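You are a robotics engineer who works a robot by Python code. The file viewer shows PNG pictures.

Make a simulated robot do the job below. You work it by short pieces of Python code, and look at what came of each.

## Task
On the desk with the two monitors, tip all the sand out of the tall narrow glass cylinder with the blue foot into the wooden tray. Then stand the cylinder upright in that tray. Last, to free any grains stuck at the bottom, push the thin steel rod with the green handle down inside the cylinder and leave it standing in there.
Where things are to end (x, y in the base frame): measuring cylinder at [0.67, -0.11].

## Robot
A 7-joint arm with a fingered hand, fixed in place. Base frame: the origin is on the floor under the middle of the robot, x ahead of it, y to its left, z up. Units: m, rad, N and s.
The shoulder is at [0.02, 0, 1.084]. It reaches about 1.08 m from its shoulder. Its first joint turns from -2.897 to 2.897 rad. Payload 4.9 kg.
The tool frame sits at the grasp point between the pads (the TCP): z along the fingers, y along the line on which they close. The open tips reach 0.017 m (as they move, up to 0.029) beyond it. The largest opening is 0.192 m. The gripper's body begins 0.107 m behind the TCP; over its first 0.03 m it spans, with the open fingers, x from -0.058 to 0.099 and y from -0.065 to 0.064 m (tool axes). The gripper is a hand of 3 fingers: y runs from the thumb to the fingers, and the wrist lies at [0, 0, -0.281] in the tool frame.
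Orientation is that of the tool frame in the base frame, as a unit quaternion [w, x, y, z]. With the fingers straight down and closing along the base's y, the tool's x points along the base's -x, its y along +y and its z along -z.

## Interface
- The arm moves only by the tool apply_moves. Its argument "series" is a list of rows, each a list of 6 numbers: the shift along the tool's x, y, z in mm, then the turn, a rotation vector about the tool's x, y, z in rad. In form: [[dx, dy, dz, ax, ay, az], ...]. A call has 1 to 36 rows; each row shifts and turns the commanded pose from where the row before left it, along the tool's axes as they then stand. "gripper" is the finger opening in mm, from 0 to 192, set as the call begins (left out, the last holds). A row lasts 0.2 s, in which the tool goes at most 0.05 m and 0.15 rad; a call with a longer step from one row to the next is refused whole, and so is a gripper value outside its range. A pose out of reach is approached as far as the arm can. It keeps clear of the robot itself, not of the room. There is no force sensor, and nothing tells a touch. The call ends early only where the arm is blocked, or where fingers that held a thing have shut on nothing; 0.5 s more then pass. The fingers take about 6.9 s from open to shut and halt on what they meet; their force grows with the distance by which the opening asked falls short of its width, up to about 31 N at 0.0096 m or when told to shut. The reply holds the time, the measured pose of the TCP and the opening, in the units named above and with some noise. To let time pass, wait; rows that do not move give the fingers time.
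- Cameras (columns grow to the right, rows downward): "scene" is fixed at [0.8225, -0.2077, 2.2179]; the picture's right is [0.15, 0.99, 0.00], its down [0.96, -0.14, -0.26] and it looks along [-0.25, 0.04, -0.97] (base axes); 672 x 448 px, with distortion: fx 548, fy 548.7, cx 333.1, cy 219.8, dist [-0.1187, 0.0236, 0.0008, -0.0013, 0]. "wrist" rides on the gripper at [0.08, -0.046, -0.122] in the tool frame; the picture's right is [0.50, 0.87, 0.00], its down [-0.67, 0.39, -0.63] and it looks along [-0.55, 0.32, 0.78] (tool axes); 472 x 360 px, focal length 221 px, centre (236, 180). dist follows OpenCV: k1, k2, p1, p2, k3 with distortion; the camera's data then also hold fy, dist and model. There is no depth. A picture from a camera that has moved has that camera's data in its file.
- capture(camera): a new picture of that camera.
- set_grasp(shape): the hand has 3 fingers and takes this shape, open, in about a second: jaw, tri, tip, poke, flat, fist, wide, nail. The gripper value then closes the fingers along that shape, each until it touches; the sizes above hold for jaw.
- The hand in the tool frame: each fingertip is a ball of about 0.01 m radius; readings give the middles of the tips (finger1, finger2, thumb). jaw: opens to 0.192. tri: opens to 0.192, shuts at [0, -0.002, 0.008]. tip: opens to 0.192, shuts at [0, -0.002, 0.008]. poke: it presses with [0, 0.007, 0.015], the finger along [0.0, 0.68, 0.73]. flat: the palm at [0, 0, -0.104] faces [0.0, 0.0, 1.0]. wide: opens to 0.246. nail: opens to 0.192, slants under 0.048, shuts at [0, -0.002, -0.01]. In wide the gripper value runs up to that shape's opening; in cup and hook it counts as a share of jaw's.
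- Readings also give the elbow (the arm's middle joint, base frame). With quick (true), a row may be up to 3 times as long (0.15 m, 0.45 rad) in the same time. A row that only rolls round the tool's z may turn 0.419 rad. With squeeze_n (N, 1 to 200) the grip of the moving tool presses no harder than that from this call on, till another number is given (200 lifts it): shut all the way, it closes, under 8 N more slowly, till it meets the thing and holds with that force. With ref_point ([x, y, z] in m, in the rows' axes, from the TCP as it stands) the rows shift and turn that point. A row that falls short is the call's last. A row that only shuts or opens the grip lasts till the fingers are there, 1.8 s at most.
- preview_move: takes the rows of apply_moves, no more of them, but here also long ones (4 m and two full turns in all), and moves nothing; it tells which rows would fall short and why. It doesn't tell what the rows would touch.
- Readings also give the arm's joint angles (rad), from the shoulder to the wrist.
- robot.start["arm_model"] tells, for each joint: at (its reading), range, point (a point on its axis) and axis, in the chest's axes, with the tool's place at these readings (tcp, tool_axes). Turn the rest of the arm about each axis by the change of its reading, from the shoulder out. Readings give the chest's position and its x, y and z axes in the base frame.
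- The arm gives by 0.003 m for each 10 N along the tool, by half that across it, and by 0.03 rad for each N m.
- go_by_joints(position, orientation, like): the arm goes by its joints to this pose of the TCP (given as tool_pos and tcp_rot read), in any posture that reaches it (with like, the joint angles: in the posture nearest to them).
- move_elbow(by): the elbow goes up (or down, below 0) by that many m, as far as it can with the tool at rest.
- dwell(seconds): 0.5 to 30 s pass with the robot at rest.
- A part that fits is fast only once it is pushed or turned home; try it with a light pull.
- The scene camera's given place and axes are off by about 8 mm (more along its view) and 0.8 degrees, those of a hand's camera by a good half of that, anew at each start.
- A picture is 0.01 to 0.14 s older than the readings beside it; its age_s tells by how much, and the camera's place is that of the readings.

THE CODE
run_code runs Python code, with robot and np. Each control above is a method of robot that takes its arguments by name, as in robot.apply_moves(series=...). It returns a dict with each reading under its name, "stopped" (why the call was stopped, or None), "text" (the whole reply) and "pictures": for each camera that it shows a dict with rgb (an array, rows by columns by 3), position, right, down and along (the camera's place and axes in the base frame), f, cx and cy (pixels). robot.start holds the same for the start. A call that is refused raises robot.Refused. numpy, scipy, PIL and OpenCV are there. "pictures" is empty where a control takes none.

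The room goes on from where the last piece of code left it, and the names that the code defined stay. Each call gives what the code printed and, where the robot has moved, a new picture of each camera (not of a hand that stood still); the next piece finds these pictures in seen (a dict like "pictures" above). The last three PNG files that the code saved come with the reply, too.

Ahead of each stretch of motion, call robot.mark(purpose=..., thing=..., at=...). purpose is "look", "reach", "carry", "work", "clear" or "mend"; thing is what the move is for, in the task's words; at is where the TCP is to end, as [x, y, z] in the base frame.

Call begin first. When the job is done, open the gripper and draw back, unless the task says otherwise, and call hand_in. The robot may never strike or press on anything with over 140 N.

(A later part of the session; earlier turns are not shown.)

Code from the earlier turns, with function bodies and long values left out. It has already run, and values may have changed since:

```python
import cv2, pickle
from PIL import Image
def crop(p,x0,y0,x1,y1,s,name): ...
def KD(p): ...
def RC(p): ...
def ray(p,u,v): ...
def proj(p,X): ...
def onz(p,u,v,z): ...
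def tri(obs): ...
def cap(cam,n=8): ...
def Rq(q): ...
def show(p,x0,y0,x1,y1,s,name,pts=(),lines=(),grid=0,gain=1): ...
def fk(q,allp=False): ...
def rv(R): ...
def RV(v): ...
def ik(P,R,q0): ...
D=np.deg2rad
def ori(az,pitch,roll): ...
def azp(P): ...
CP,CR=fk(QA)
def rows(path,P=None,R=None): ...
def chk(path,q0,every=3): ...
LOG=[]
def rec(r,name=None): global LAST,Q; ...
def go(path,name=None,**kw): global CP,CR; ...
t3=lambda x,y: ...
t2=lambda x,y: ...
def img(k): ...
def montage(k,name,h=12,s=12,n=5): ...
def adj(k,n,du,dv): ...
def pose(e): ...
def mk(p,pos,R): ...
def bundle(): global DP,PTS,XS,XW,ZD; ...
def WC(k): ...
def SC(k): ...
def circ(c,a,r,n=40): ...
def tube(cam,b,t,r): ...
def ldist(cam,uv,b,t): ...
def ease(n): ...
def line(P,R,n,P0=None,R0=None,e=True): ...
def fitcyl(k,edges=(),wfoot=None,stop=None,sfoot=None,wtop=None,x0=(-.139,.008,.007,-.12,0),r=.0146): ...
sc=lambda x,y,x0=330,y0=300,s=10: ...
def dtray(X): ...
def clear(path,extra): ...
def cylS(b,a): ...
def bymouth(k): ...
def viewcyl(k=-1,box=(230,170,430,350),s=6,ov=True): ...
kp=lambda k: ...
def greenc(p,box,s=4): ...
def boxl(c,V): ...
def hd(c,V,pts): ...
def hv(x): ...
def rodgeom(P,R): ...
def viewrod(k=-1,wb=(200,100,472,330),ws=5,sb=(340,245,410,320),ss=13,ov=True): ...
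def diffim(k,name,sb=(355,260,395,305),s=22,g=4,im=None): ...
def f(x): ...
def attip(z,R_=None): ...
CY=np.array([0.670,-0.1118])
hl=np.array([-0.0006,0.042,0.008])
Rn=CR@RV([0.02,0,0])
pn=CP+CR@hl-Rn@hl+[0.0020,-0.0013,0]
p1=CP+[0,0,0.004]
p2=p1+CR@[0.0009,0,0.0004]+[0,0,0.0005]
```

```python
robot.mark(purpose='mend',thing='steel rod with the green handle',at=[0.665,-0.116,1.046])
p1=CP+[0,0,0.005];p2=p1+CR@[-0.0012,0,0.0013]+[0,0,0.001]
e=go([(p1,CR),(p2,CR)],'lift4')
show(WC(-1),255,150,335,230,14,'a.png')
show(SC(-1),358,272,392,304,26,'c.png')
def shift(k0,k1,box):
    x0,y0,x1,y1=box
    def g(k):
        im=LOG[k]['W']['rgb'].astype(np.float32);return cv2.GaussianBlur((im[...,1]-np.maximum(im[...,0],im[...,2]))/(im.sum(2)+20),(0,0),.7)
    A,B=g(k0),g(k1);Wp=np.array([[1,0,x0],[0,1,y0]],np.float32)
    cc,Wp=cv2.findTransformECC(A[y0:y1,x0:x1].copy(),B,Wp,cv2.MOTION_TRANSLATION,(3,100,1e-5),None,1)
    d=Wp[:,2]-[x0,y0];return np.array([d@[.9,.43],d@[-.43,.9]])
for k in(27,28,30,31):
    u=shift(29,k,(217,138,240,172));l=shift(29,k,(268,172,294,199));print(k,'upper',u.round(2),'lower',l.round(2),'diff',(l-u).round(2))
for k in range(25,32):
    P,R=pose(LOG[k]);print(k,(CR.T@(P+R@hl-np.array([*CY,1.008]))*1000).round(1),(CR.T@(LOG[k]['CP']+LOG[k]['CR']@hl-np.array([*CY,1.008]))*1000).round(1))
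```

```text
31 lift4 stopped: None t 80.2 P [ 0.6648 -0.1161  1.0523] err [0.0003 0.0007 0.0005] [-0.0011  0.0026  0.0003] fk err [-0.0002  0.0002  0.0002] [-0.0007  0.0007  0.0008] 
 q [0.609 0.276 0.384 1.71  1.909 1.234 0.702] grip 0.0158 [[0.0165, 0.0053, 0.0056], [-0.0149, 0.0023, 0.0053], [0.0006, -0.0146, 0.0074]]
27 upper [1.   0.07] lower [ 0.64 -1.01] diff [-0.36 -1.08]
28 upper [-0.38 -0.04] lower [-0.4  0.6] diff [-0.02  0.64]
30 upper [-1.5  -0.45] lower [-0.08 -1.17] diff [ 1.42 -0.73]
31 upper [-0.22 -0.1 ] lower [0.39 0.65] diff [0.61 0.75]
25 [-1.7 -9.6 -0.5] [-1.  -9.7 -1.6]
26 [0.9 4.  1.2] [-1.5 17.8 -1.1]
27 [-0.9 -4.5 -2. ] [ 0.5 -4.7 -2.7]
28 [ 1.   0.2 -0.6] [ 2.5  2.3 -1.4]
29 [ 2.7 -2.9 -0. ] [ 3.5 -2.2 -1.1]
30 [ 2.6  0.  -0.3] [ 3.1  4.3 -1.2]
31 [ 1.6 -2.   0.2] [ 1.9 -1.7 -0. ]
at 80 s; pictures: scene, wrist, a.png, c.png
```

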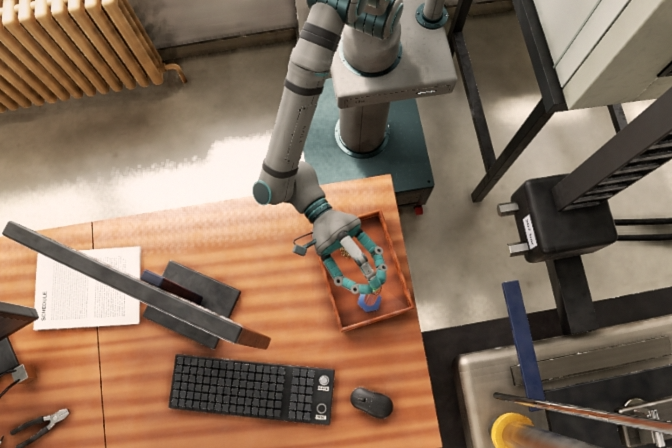

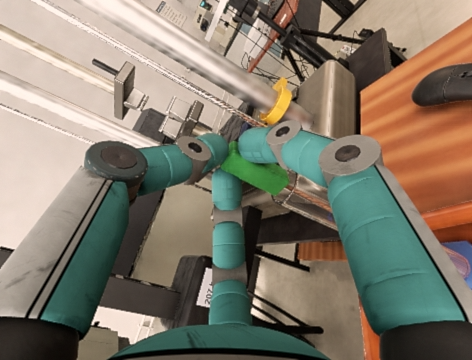

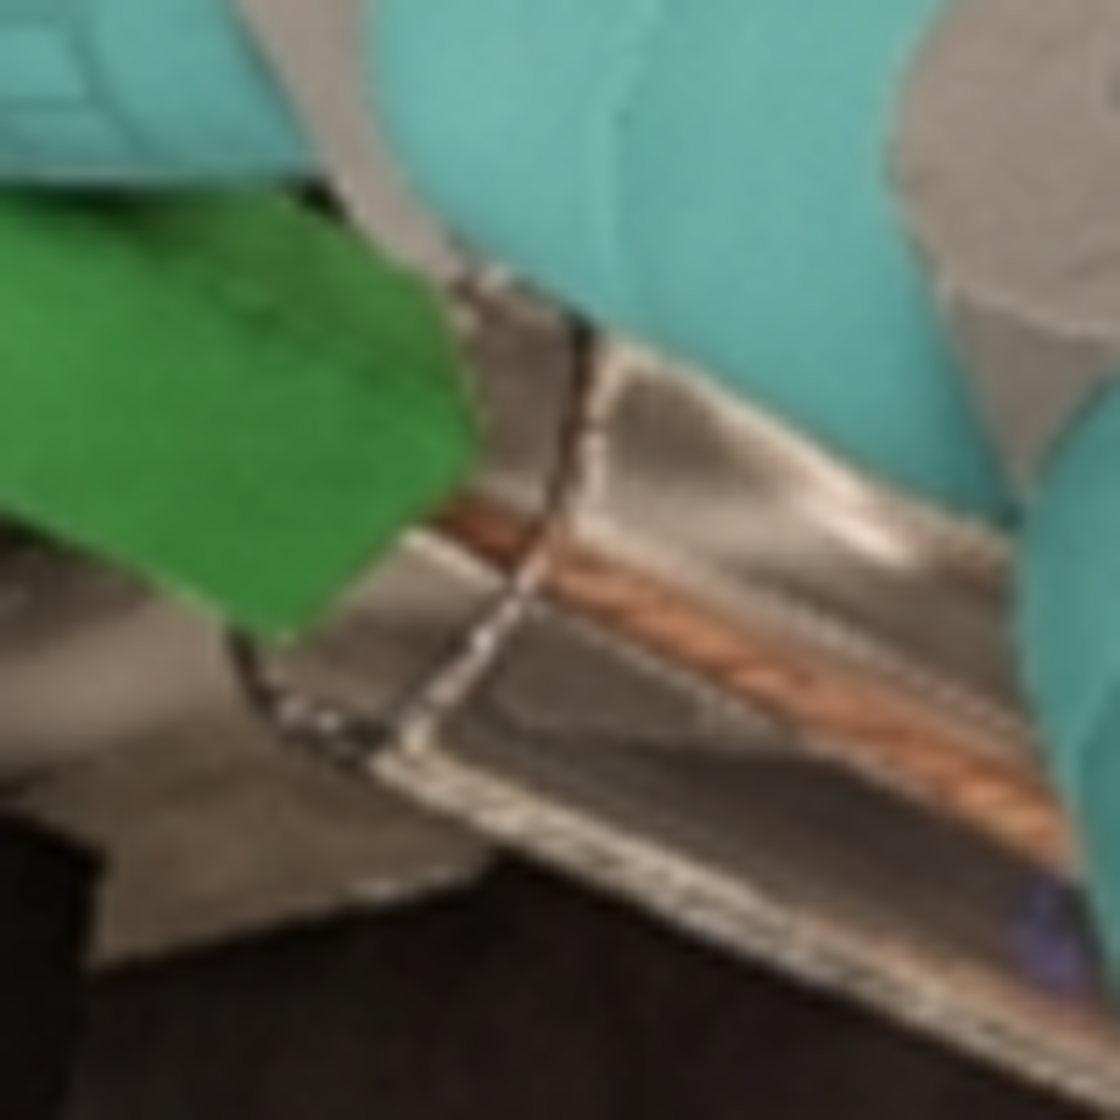

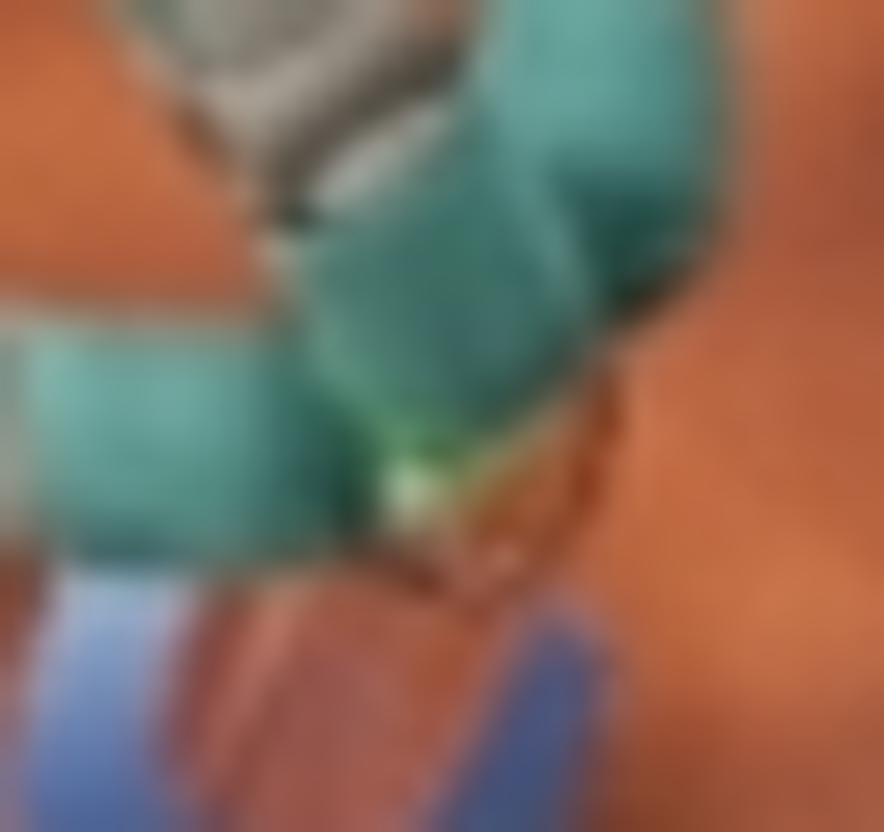

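```python
hl=np.array([-0.001,0.041,0.006])
Rn=CR@RV([0.05,0,0])
pn=CP+CR@hl-Rn@hl+CR@[-0.0005,0,0.0011]
e=go(line(pn,Rn,3),'plumb')
show(WC(-1),255,150,335,230,14,'a.png')
show(SC(-1),358,272,392,304,26,'c.png')
show(WC(-1),190,100,472,330,5,'b.png')
for k in(31,32):
    u=shift(29,k,(217,138,240,172));l=shift(29,k,(268,172,294,199));print(k,'upper',u.round(2),'lower',l.round(2),'diff',(l-u).round(2))
for k in range(29,33):
    P,R=pose(LOG[k]);print(k,(CR.T@(P+R@hl-np.array([*CY,1.008]))*1000).round(1),(CR.T@(LOG[k]['CP']+LOG[k]['CR']@hl-np.array([*CY,1.008]))*1000).round(1))
```

```text
32 plumb stopped: None t 81.3 P [ 0.664  -0.1165  1.0519] err [0.0006 0.0003 0.0004] [-0.0009  0.0012  0.0018] fk err [0.0002 0.0006 0.0009] [-0.0007  0.0036 -0.0005] 
 q [0.614 0.295 0.4   1.703 1.946 1.283 0.667] grip 0.0158 [[0.0165, 0.0053, 0.0056], [-0.0149, 0.0023, 0.0053], [0.0006, -0.0146, 0.0074]]
31 upper [-0.22 -0.1 ] lower [0.39 0.65] diff [0.61 0.75]
32 upper [-0.38  0.01] lower [0.68 0.65] diff [1.06 0.64]
29 [ 2.3 -4.  -1.8] [ 3.1 -3.3 -3. ]
30 [ 2.2 -1.1 -2.2] [ 2.7  3.2 -3.4]
31 [ 1.2 -3.1 -1.7] [ 1.5 -2.8 -1.9]
32 [ 0.8 -3.3 -0.3] [ 1.  -2.7 -0.8]
at 81 s; pictures: scene, wrist, a.png, c.png, b.png
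```

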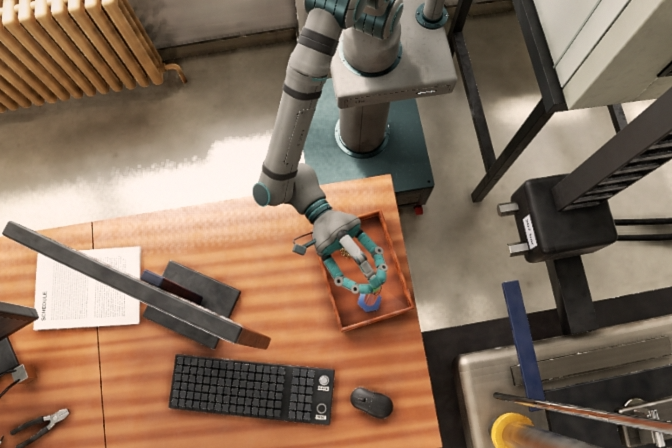

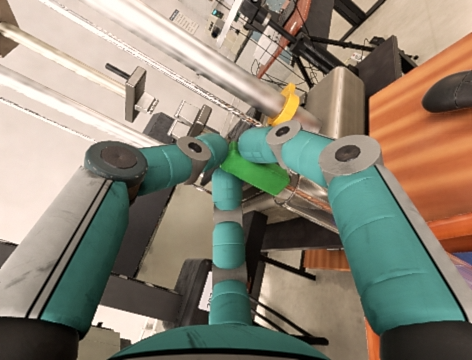

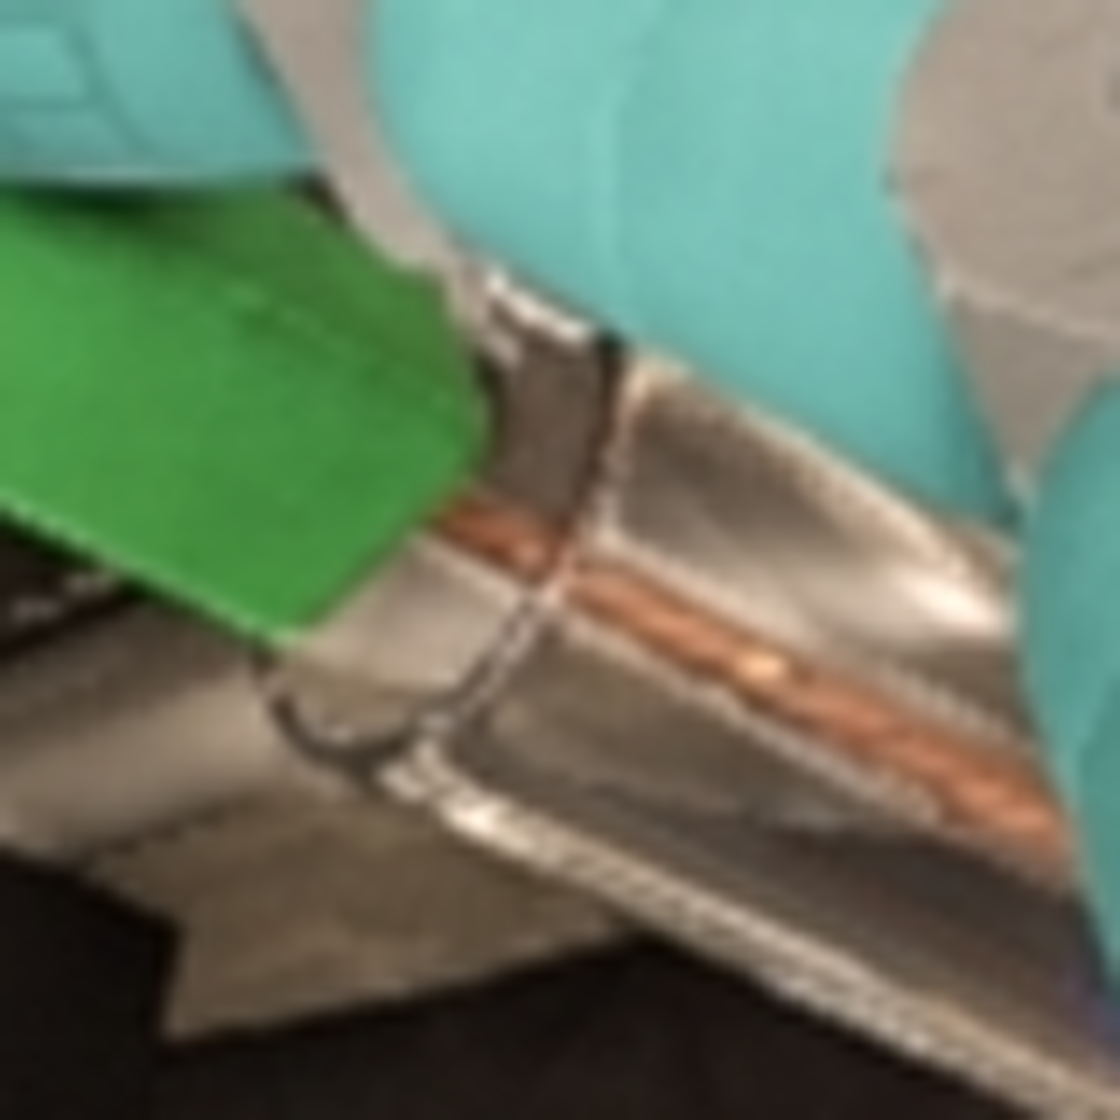

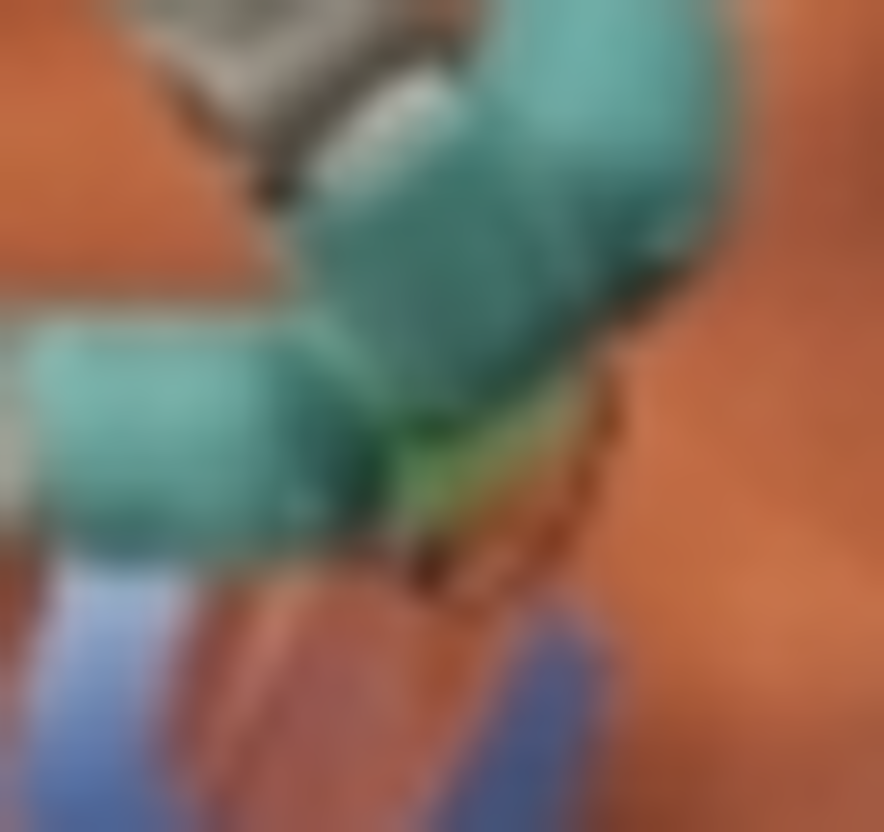

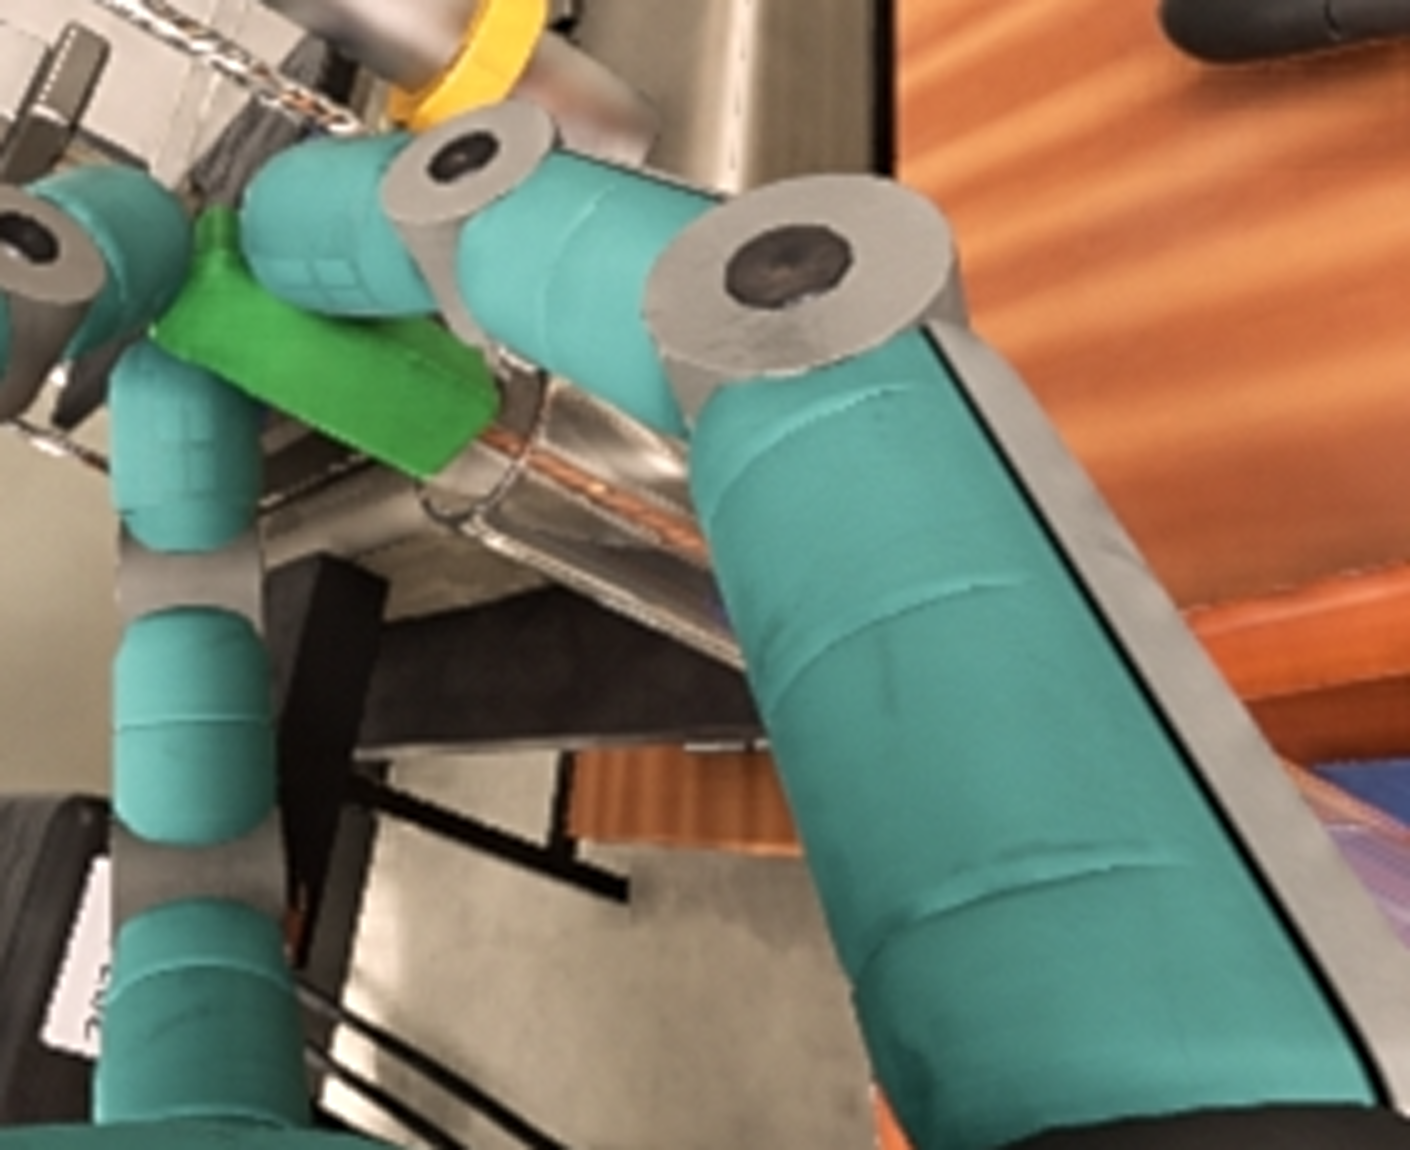

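```python
robot.mark(purpose='work',thing='steel rod with the green handle',at=[0.664,-0.116,1.045])
p1=CP+CR@[-0.0004,0,-0.0002]+[0,0,-0.0008]
e=go([(p1,CR)]+line(p1+[0,0,-0.006],CR,4,p1,CR,e=False),'try4')
show(WC(-1),255,150,335,230,14,'a.png');show(WC(-1),215,120,355,240,9,'b.png')
show(SC(-1),358,272,392,304,26,'c.png')
u=shift(32,33,(217,138,240,172));l=shift(32,33,(268,172,294,199));print('upper',u.round(2),'lower',l.round(2),'diff',(l-u).round(2))
```

```text
33 try4 stopped: None t 82.8 P [ 0.666  -0.116   1.0479] err [0.003  0.0006 0.0032] [-0.0007 -0.0039  0.003 ] fk err [0.001  0.0006 0.0037] [-0.001  -0.0037  0.0017] 
 q [0.614 0.307 0.405 1.696 1.951 1.293 0.653] grip 0.0161 [[0.0159, 0.0043, 0.0044], [-0.0149, 0.0023, 0.0053], [0.0004, -0.0158, 0.0083]]
upper [-1.56  0.04] lower [-1.02 -1.24] diff [ 0.54 -1.28]
at 83 s; pictures: scene, wrist, a.png, b.png, c.png
```

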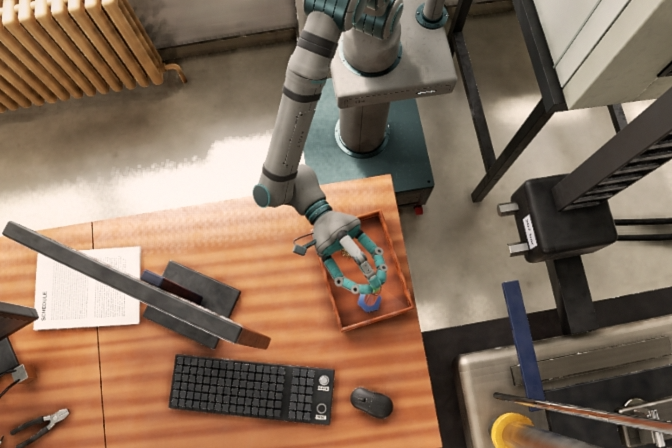

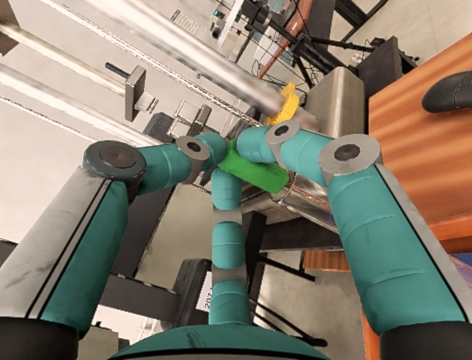

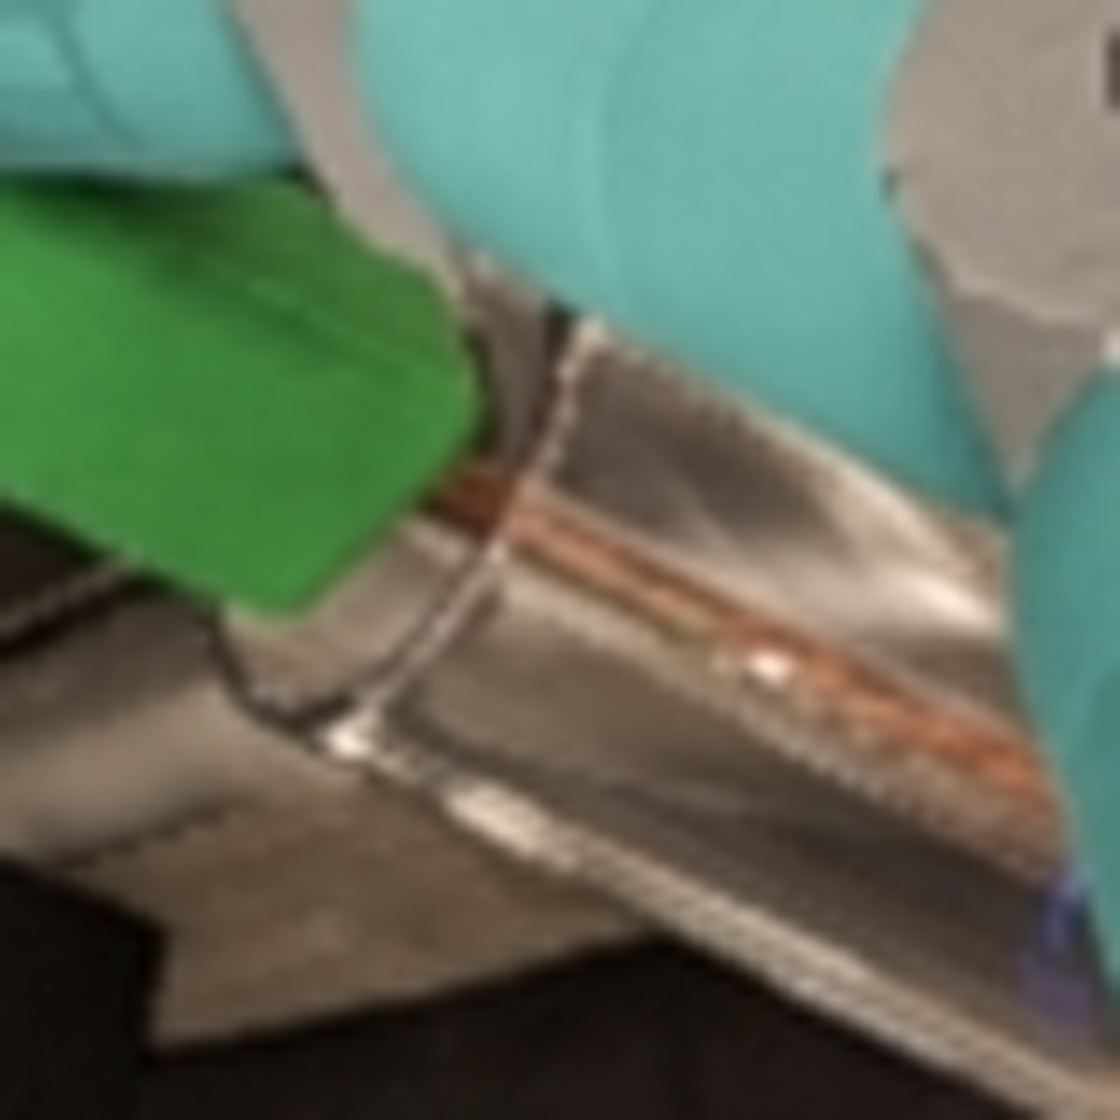

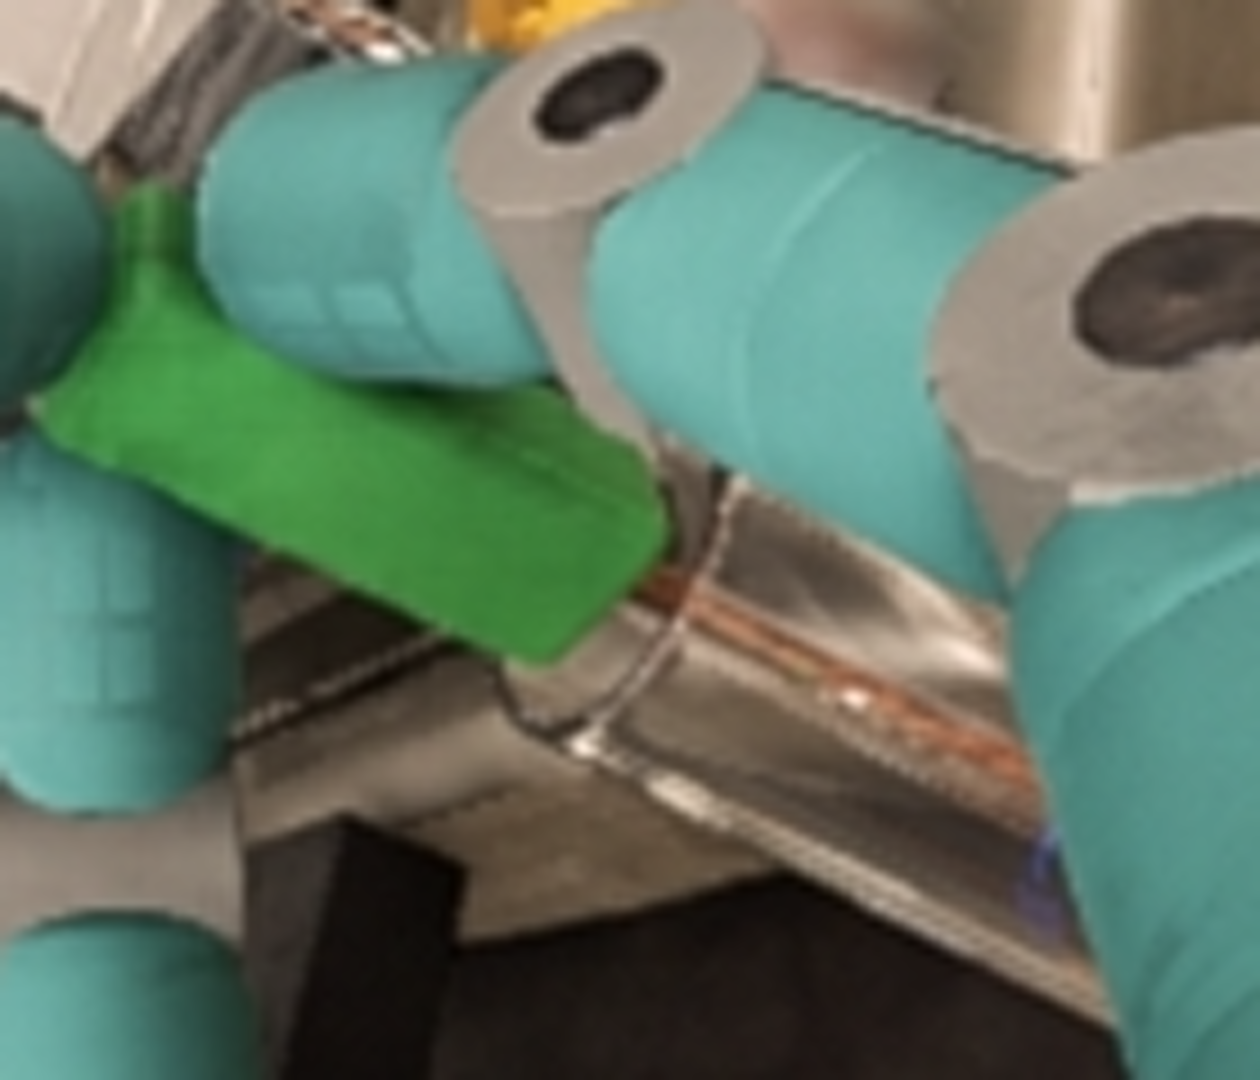

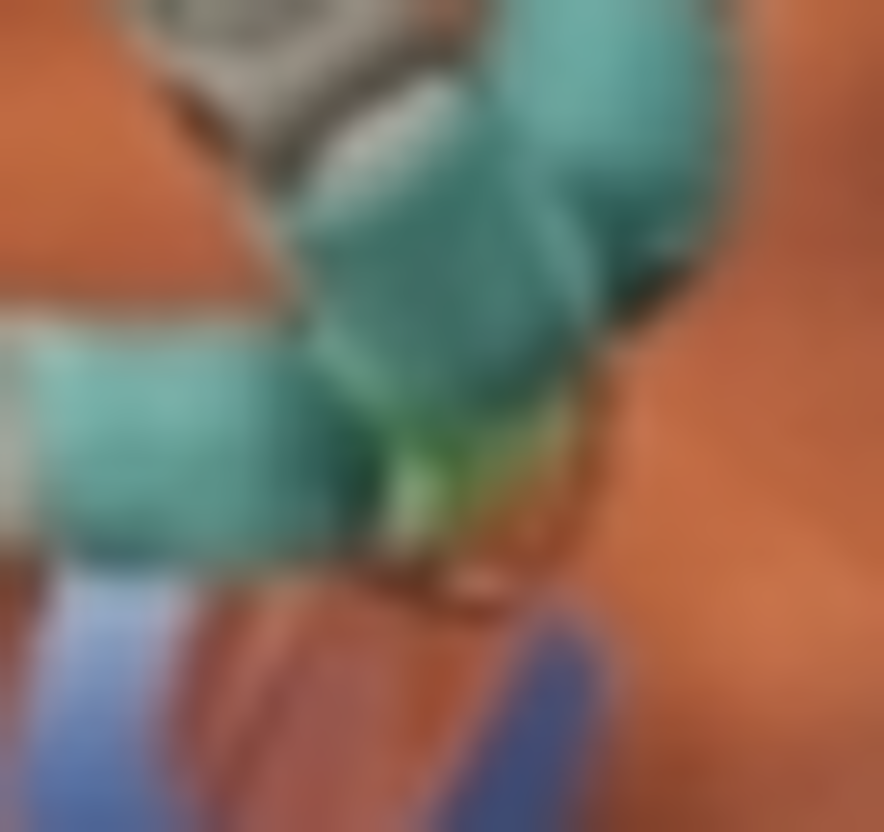

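```python
robot.mark(purpose='mend',thing='steel rod with the green handle',at=[0.663,-0.115,1.045])
p1=CP+[0,0,0.0048];p2=p1+CR@[-0.0009,0,0]+[0,0,0.0007]
e=go([(p1,CR),(p2,CR)],'lift5')
show(WC(-1),255,150,335,230,14,'a.png')
u=shift(32,34,(217,138,240,172));l=shift(32,34,(268,172,294,199));print('upper',u.round(2),'lower',l.round(2),'diff',(l-u).round(2))
for k in range(32,35):
    P,R=pose(LOG[k]);print(k,(CR.T@(P+R@hl-np.array([*CY,1.008]))*1000).round(1),(CR.T@(LOG[k]['CP']+LOG[k]['CR']@hl-np.array([*CY,1.008]))*1000).round(1))
def rot(k,s=14):
    th=D(26.5);M=np.array([[np.cos(th)/s,-np.sin(th)/s,0],[np.sin(th)/s,np.cos(th)/s,0]]);M[:,2]=np.array([286,185.])-M[:,:2]@[170,280]
    c=cv2.warpAffine(LOG[k]['W']['rgb'],M,(420,620),flags=cv2.INTER_CUBIC|cv2.WARP_INVERSE_MAP).copy()
    for y in range(0,620,70):c[y,::6]=(255,255,0)
    cv2.putText(c,str(k),(4,24),0,.8,(0,0,255),2);return c
Image.fromarray(np.vstack([np.hstack([rot(k) for k in ks]) for ks in[(26,28,29,30),(31,32,33,34)]])).save('b.png')
```

```text
34 lift5 stopped: None t 83.4 P [ 0.6635 -0.1149  1.0512] err [0.0009 0.0009 0.001 ] [-0.0004 -0.0008 -0.0001] fk err [0.0007 0.0005 0.0014] [-0.0007  0.002   0.0002] 
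 q [0.613 0.295 0.403 1.703 1.948 1.285 0.663] grip 0.0162 [[0.0159, 0.0043, 0.0044], [-0.0149, 0.0023, 0.0053], [-0.0003, -0.0149, 0.0067]]
upper [-0.38  0.05] lower [-0.09  0.25] diff [0.29 0.2 ]
32 [ 0.8 -3.3 -0.3] [ 1.  -2.7 -0.8]
33 [1.1 0.7 1.1] [ 0.5  4.1 -1.2]
34 [-0.5 -2.6  0. ] [-0.3 -1.4 -1. ]
at 83 s; pictures: scene, wrist, a.png, b.png
```

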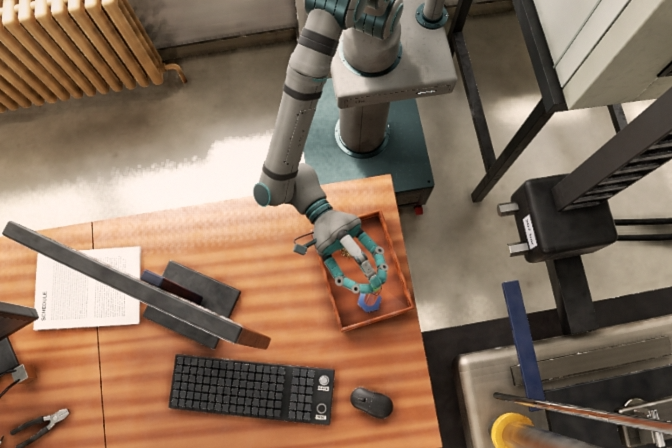

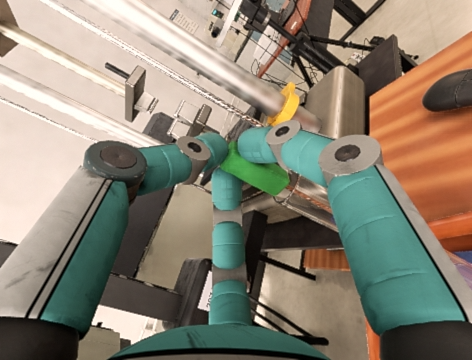

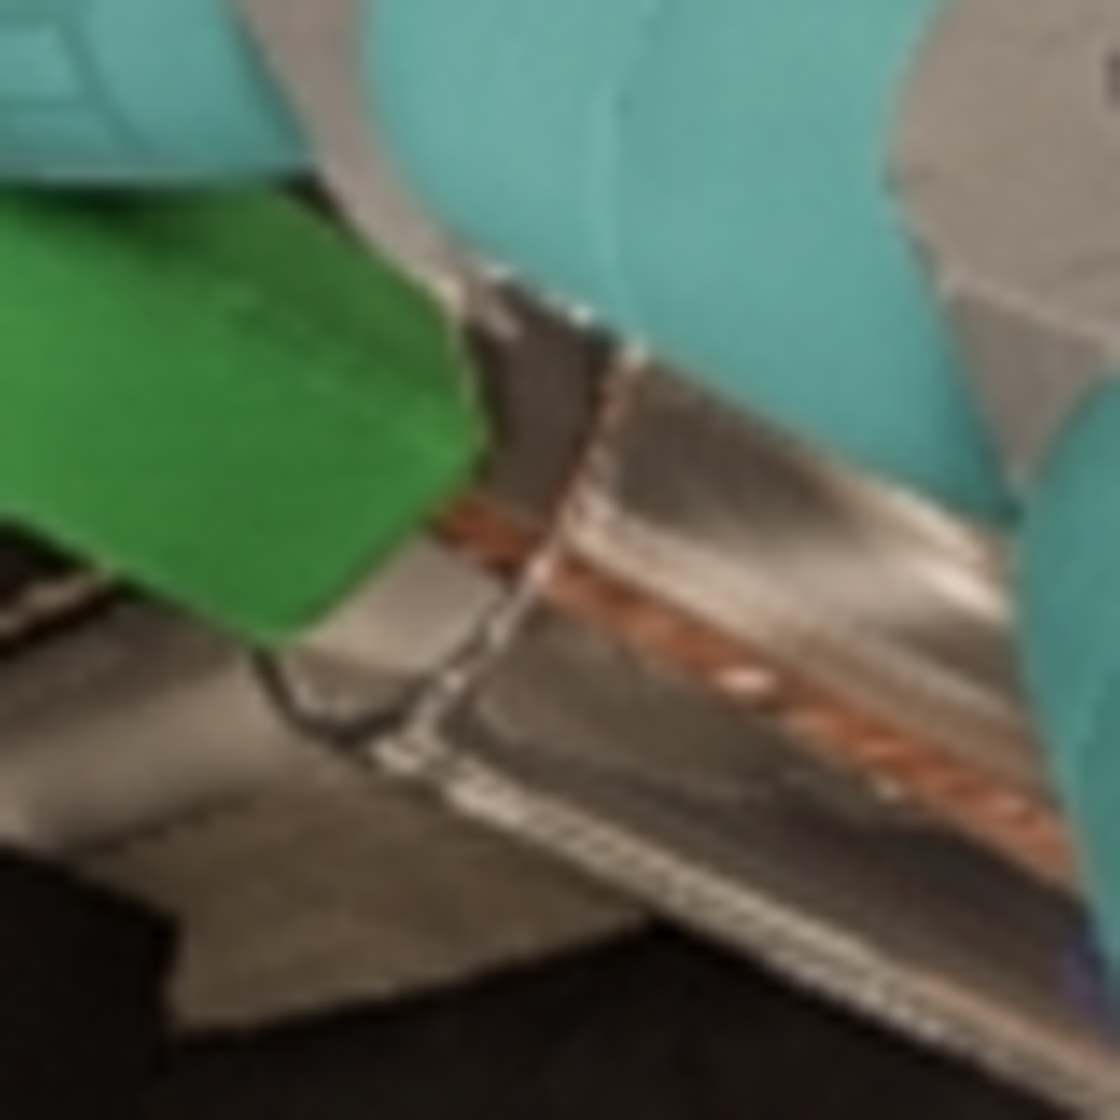

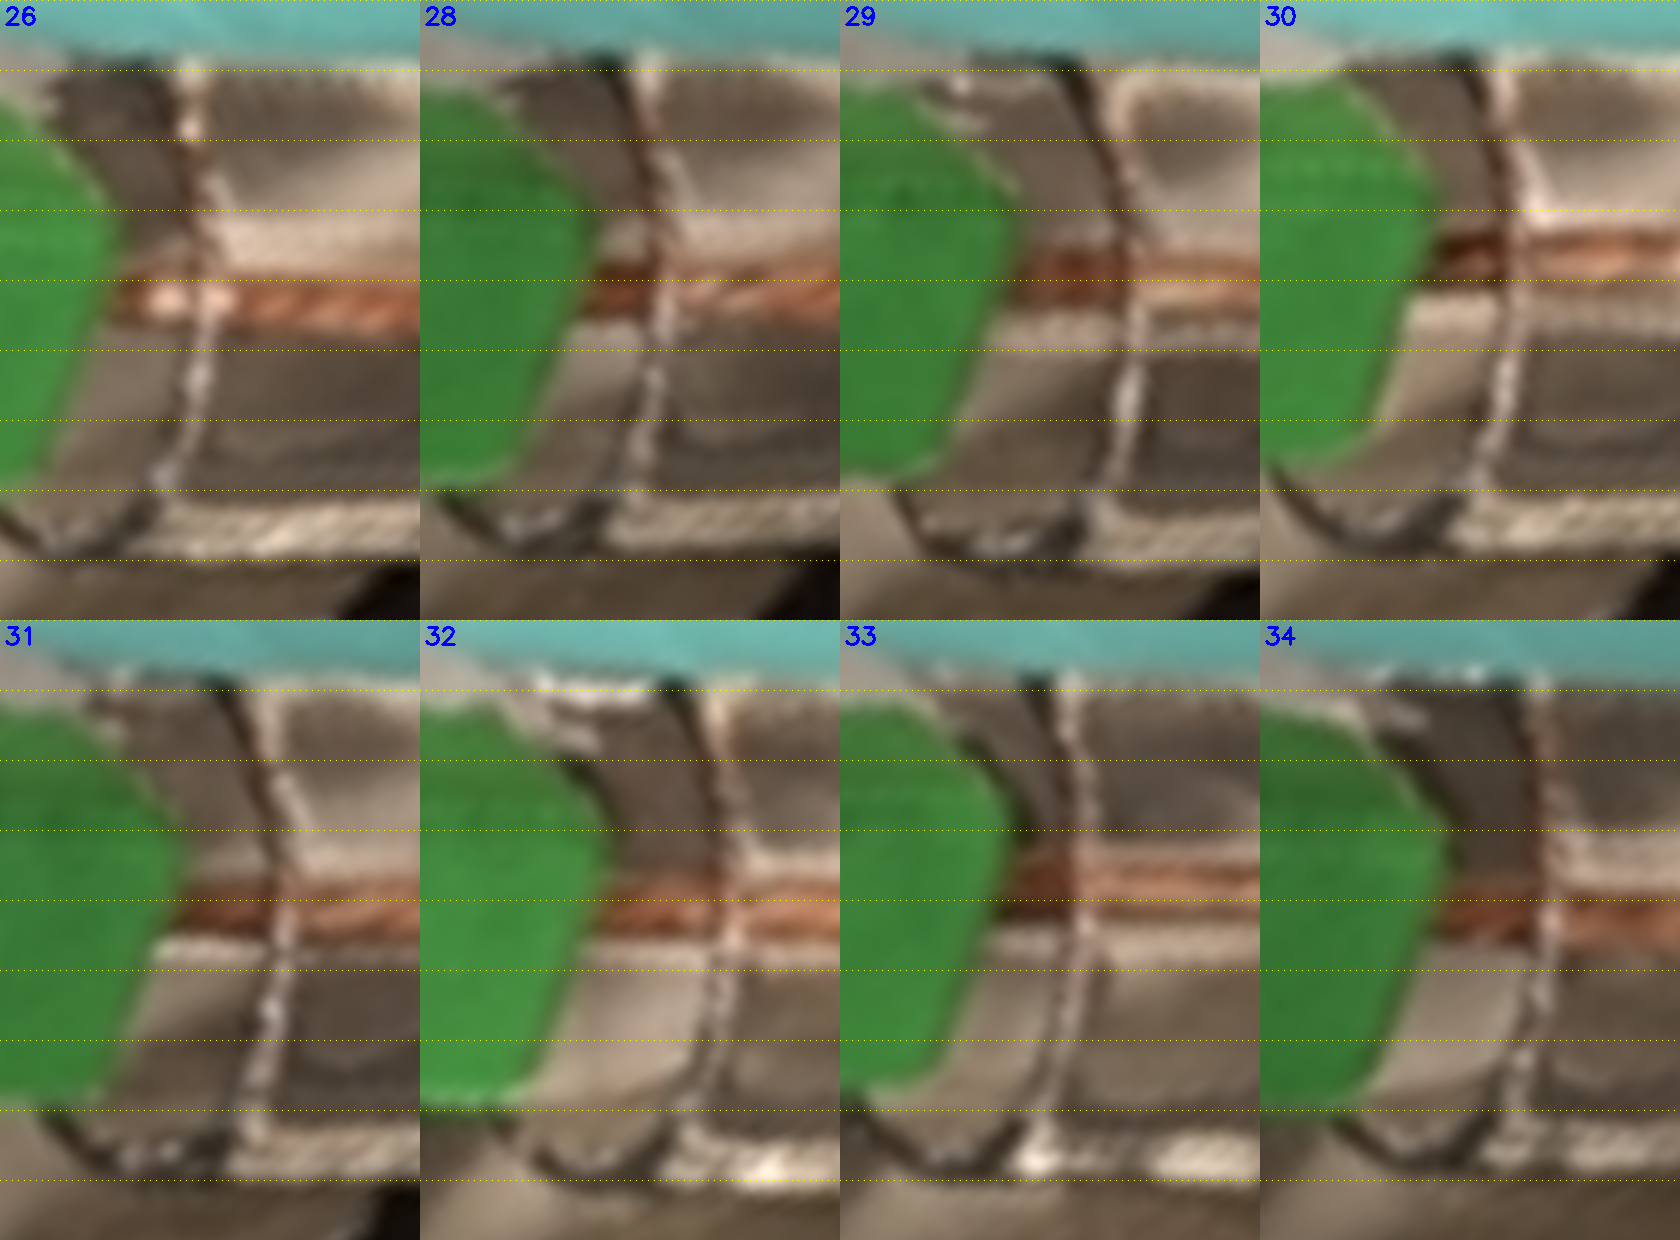

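```python
robot.mark(purpose='work',thing='steel rod with the green handle',at=[0.663,-0.116,1.044])
p1=CP+CR@[0.00055,0,0.0002]+[0,0,-0.0002]
e=go([(p1,CR)]+line(p1+[0,0,-0.006],CR,4,p1,CR,e=False),'try5')
show(WC(-1),215,120,355,240,9,'a.png')
Image.fromarray(np.hstack([rot(k) for k in(28,33,34,35)])).save('b.png')
u=shift(34,35,(217,138,240,172));l=shift(34,35,(268,172,294,199));print('upper',u.round(2),'lower',l.round(2),'diff',(l-u).round(2))
```

```text
35 try5 stopped: None t 84.9 P [ 0.6634 -0.1131  1.0493] err [0.0004 0.0031 0.0053] [ 0.0013 -0.0034 -0.0013] fk err [0.0015 0.0017 0.0044] [-0.0011 -0.0033 -0.0003] 
 q [0.611 0.304 0.407 1.698 1.955 1.29  0.651] grip 0.0162 [[0.0159, 0.0043, 0.0044], [-0.0165, 0.001, 0.005], [-0.0002, -0.0154, 0.0083]]
upper [-1.18 -0.03] lower [-0.69  1.38] diff [0.49 1.4 ]
at 85 s; pictures: scene, wrist, a.png, b.png
```

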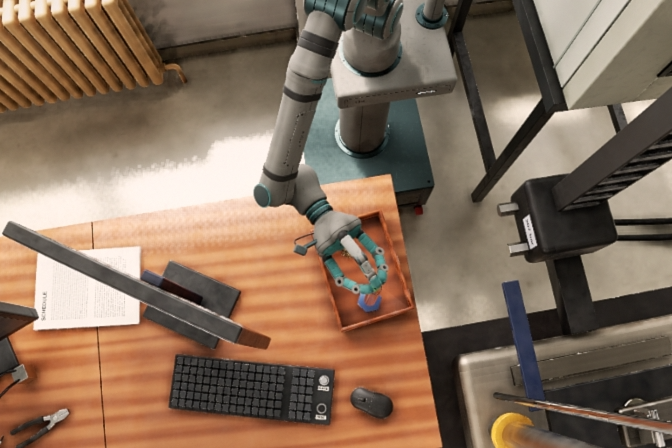

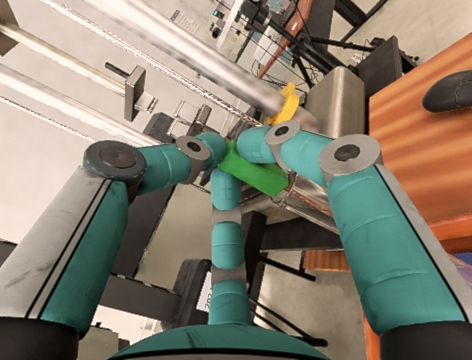

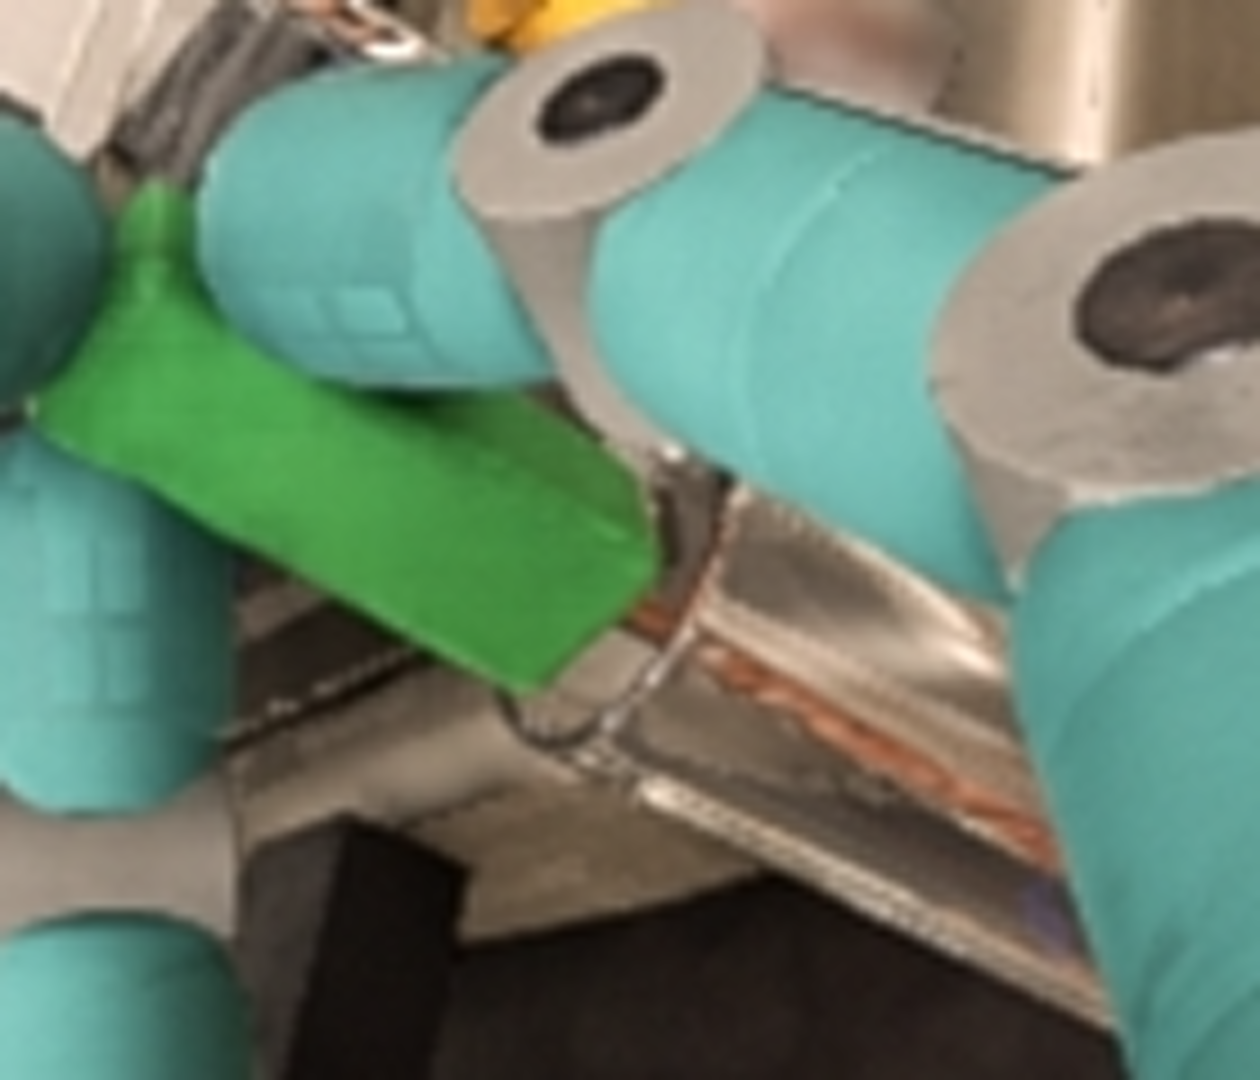

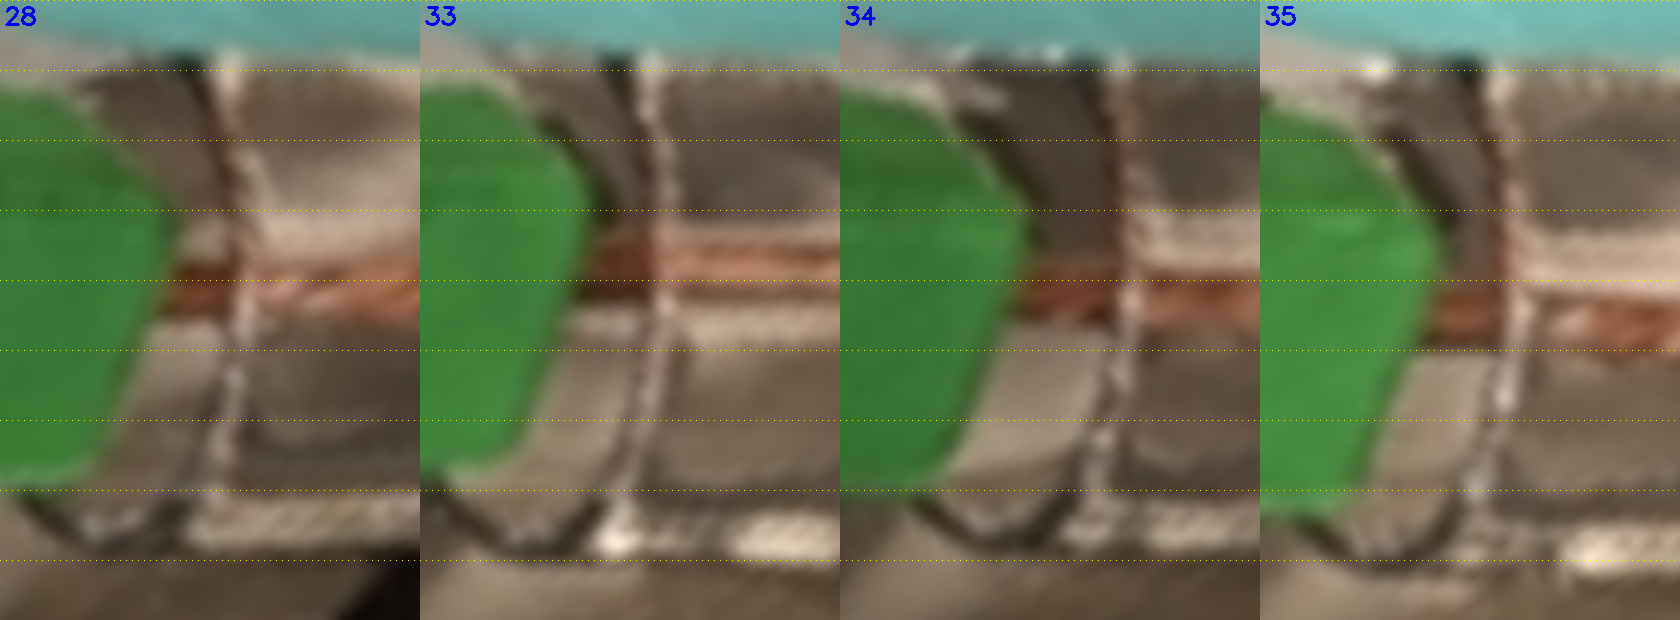

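```python
robot.mark(purpose='mend',thing='steel rod with the green handle',at=[0.664,-0.116,1.045])
p1=CP+[0,0,0.0055];p2=p1+CR@[0.0007,0,0.0004]
e=go([(p1,CR),(p2,CR),(p2,CR)],'lift6')
Image.fromarray(np.hstack([rot(k) for k in(32,34,35,36)])).save('b.png')
u=shift(34,36,(217,138,240,172));l=shift(34,36,(268,172,294,199));print('upper',u.round(2),'lower',l.round(2),'diff',(l-u).round(2))
for k in range(32,37):
    P,R=pose(LOG[k]);print(k,(CR.T@(P+R@hl-np.array([*CY,1.008]))*1000).round(1),(CR.T@(LOG[k]['CP']+LOG[k]['CR']@hl-np.array([*CY,1.008]))*1000).round(1))
```

```text
36 lift6 stopped: None t 85.9 P [ 0.6638 -0.1162  1.0506] err [0.0001 0.0004 0.0011] [-0.0026  0.0038  0.003 ] fk err [0.0003 0.0009 0.0014] [-0.0007  0.002   0.0002] 
 q [0.613 0.298 0.403 1.7   1.948 1.285 0.663] grip 0.0166 [[0.0159, 0.0043, 0.0044], [-0.0158, 0.0015, 0.005], [-0.0002, -0.0154, 0.0083]]
upper [-0.06  0.26] lower [-0.02  0.77] diff [0.05 0.51]
32 [ 0.8 -3.3 -0.3] [ 1.  -2.7 -0.8]
33 [1.1 0.7 1.1] [ 0.5  4.1 -1.2]
34 [-0.5 -2.6  0. ] [-0.3 -1.4 -1. ]
35 [-1.4 -0.1  1.2] [ 0.2  4.8 -1. ]
36 [ 0.5 -2.  -0.1] [ 1.  -0.7 -0.4]
at 86 s; pictures: scene, wrist, b.png
```

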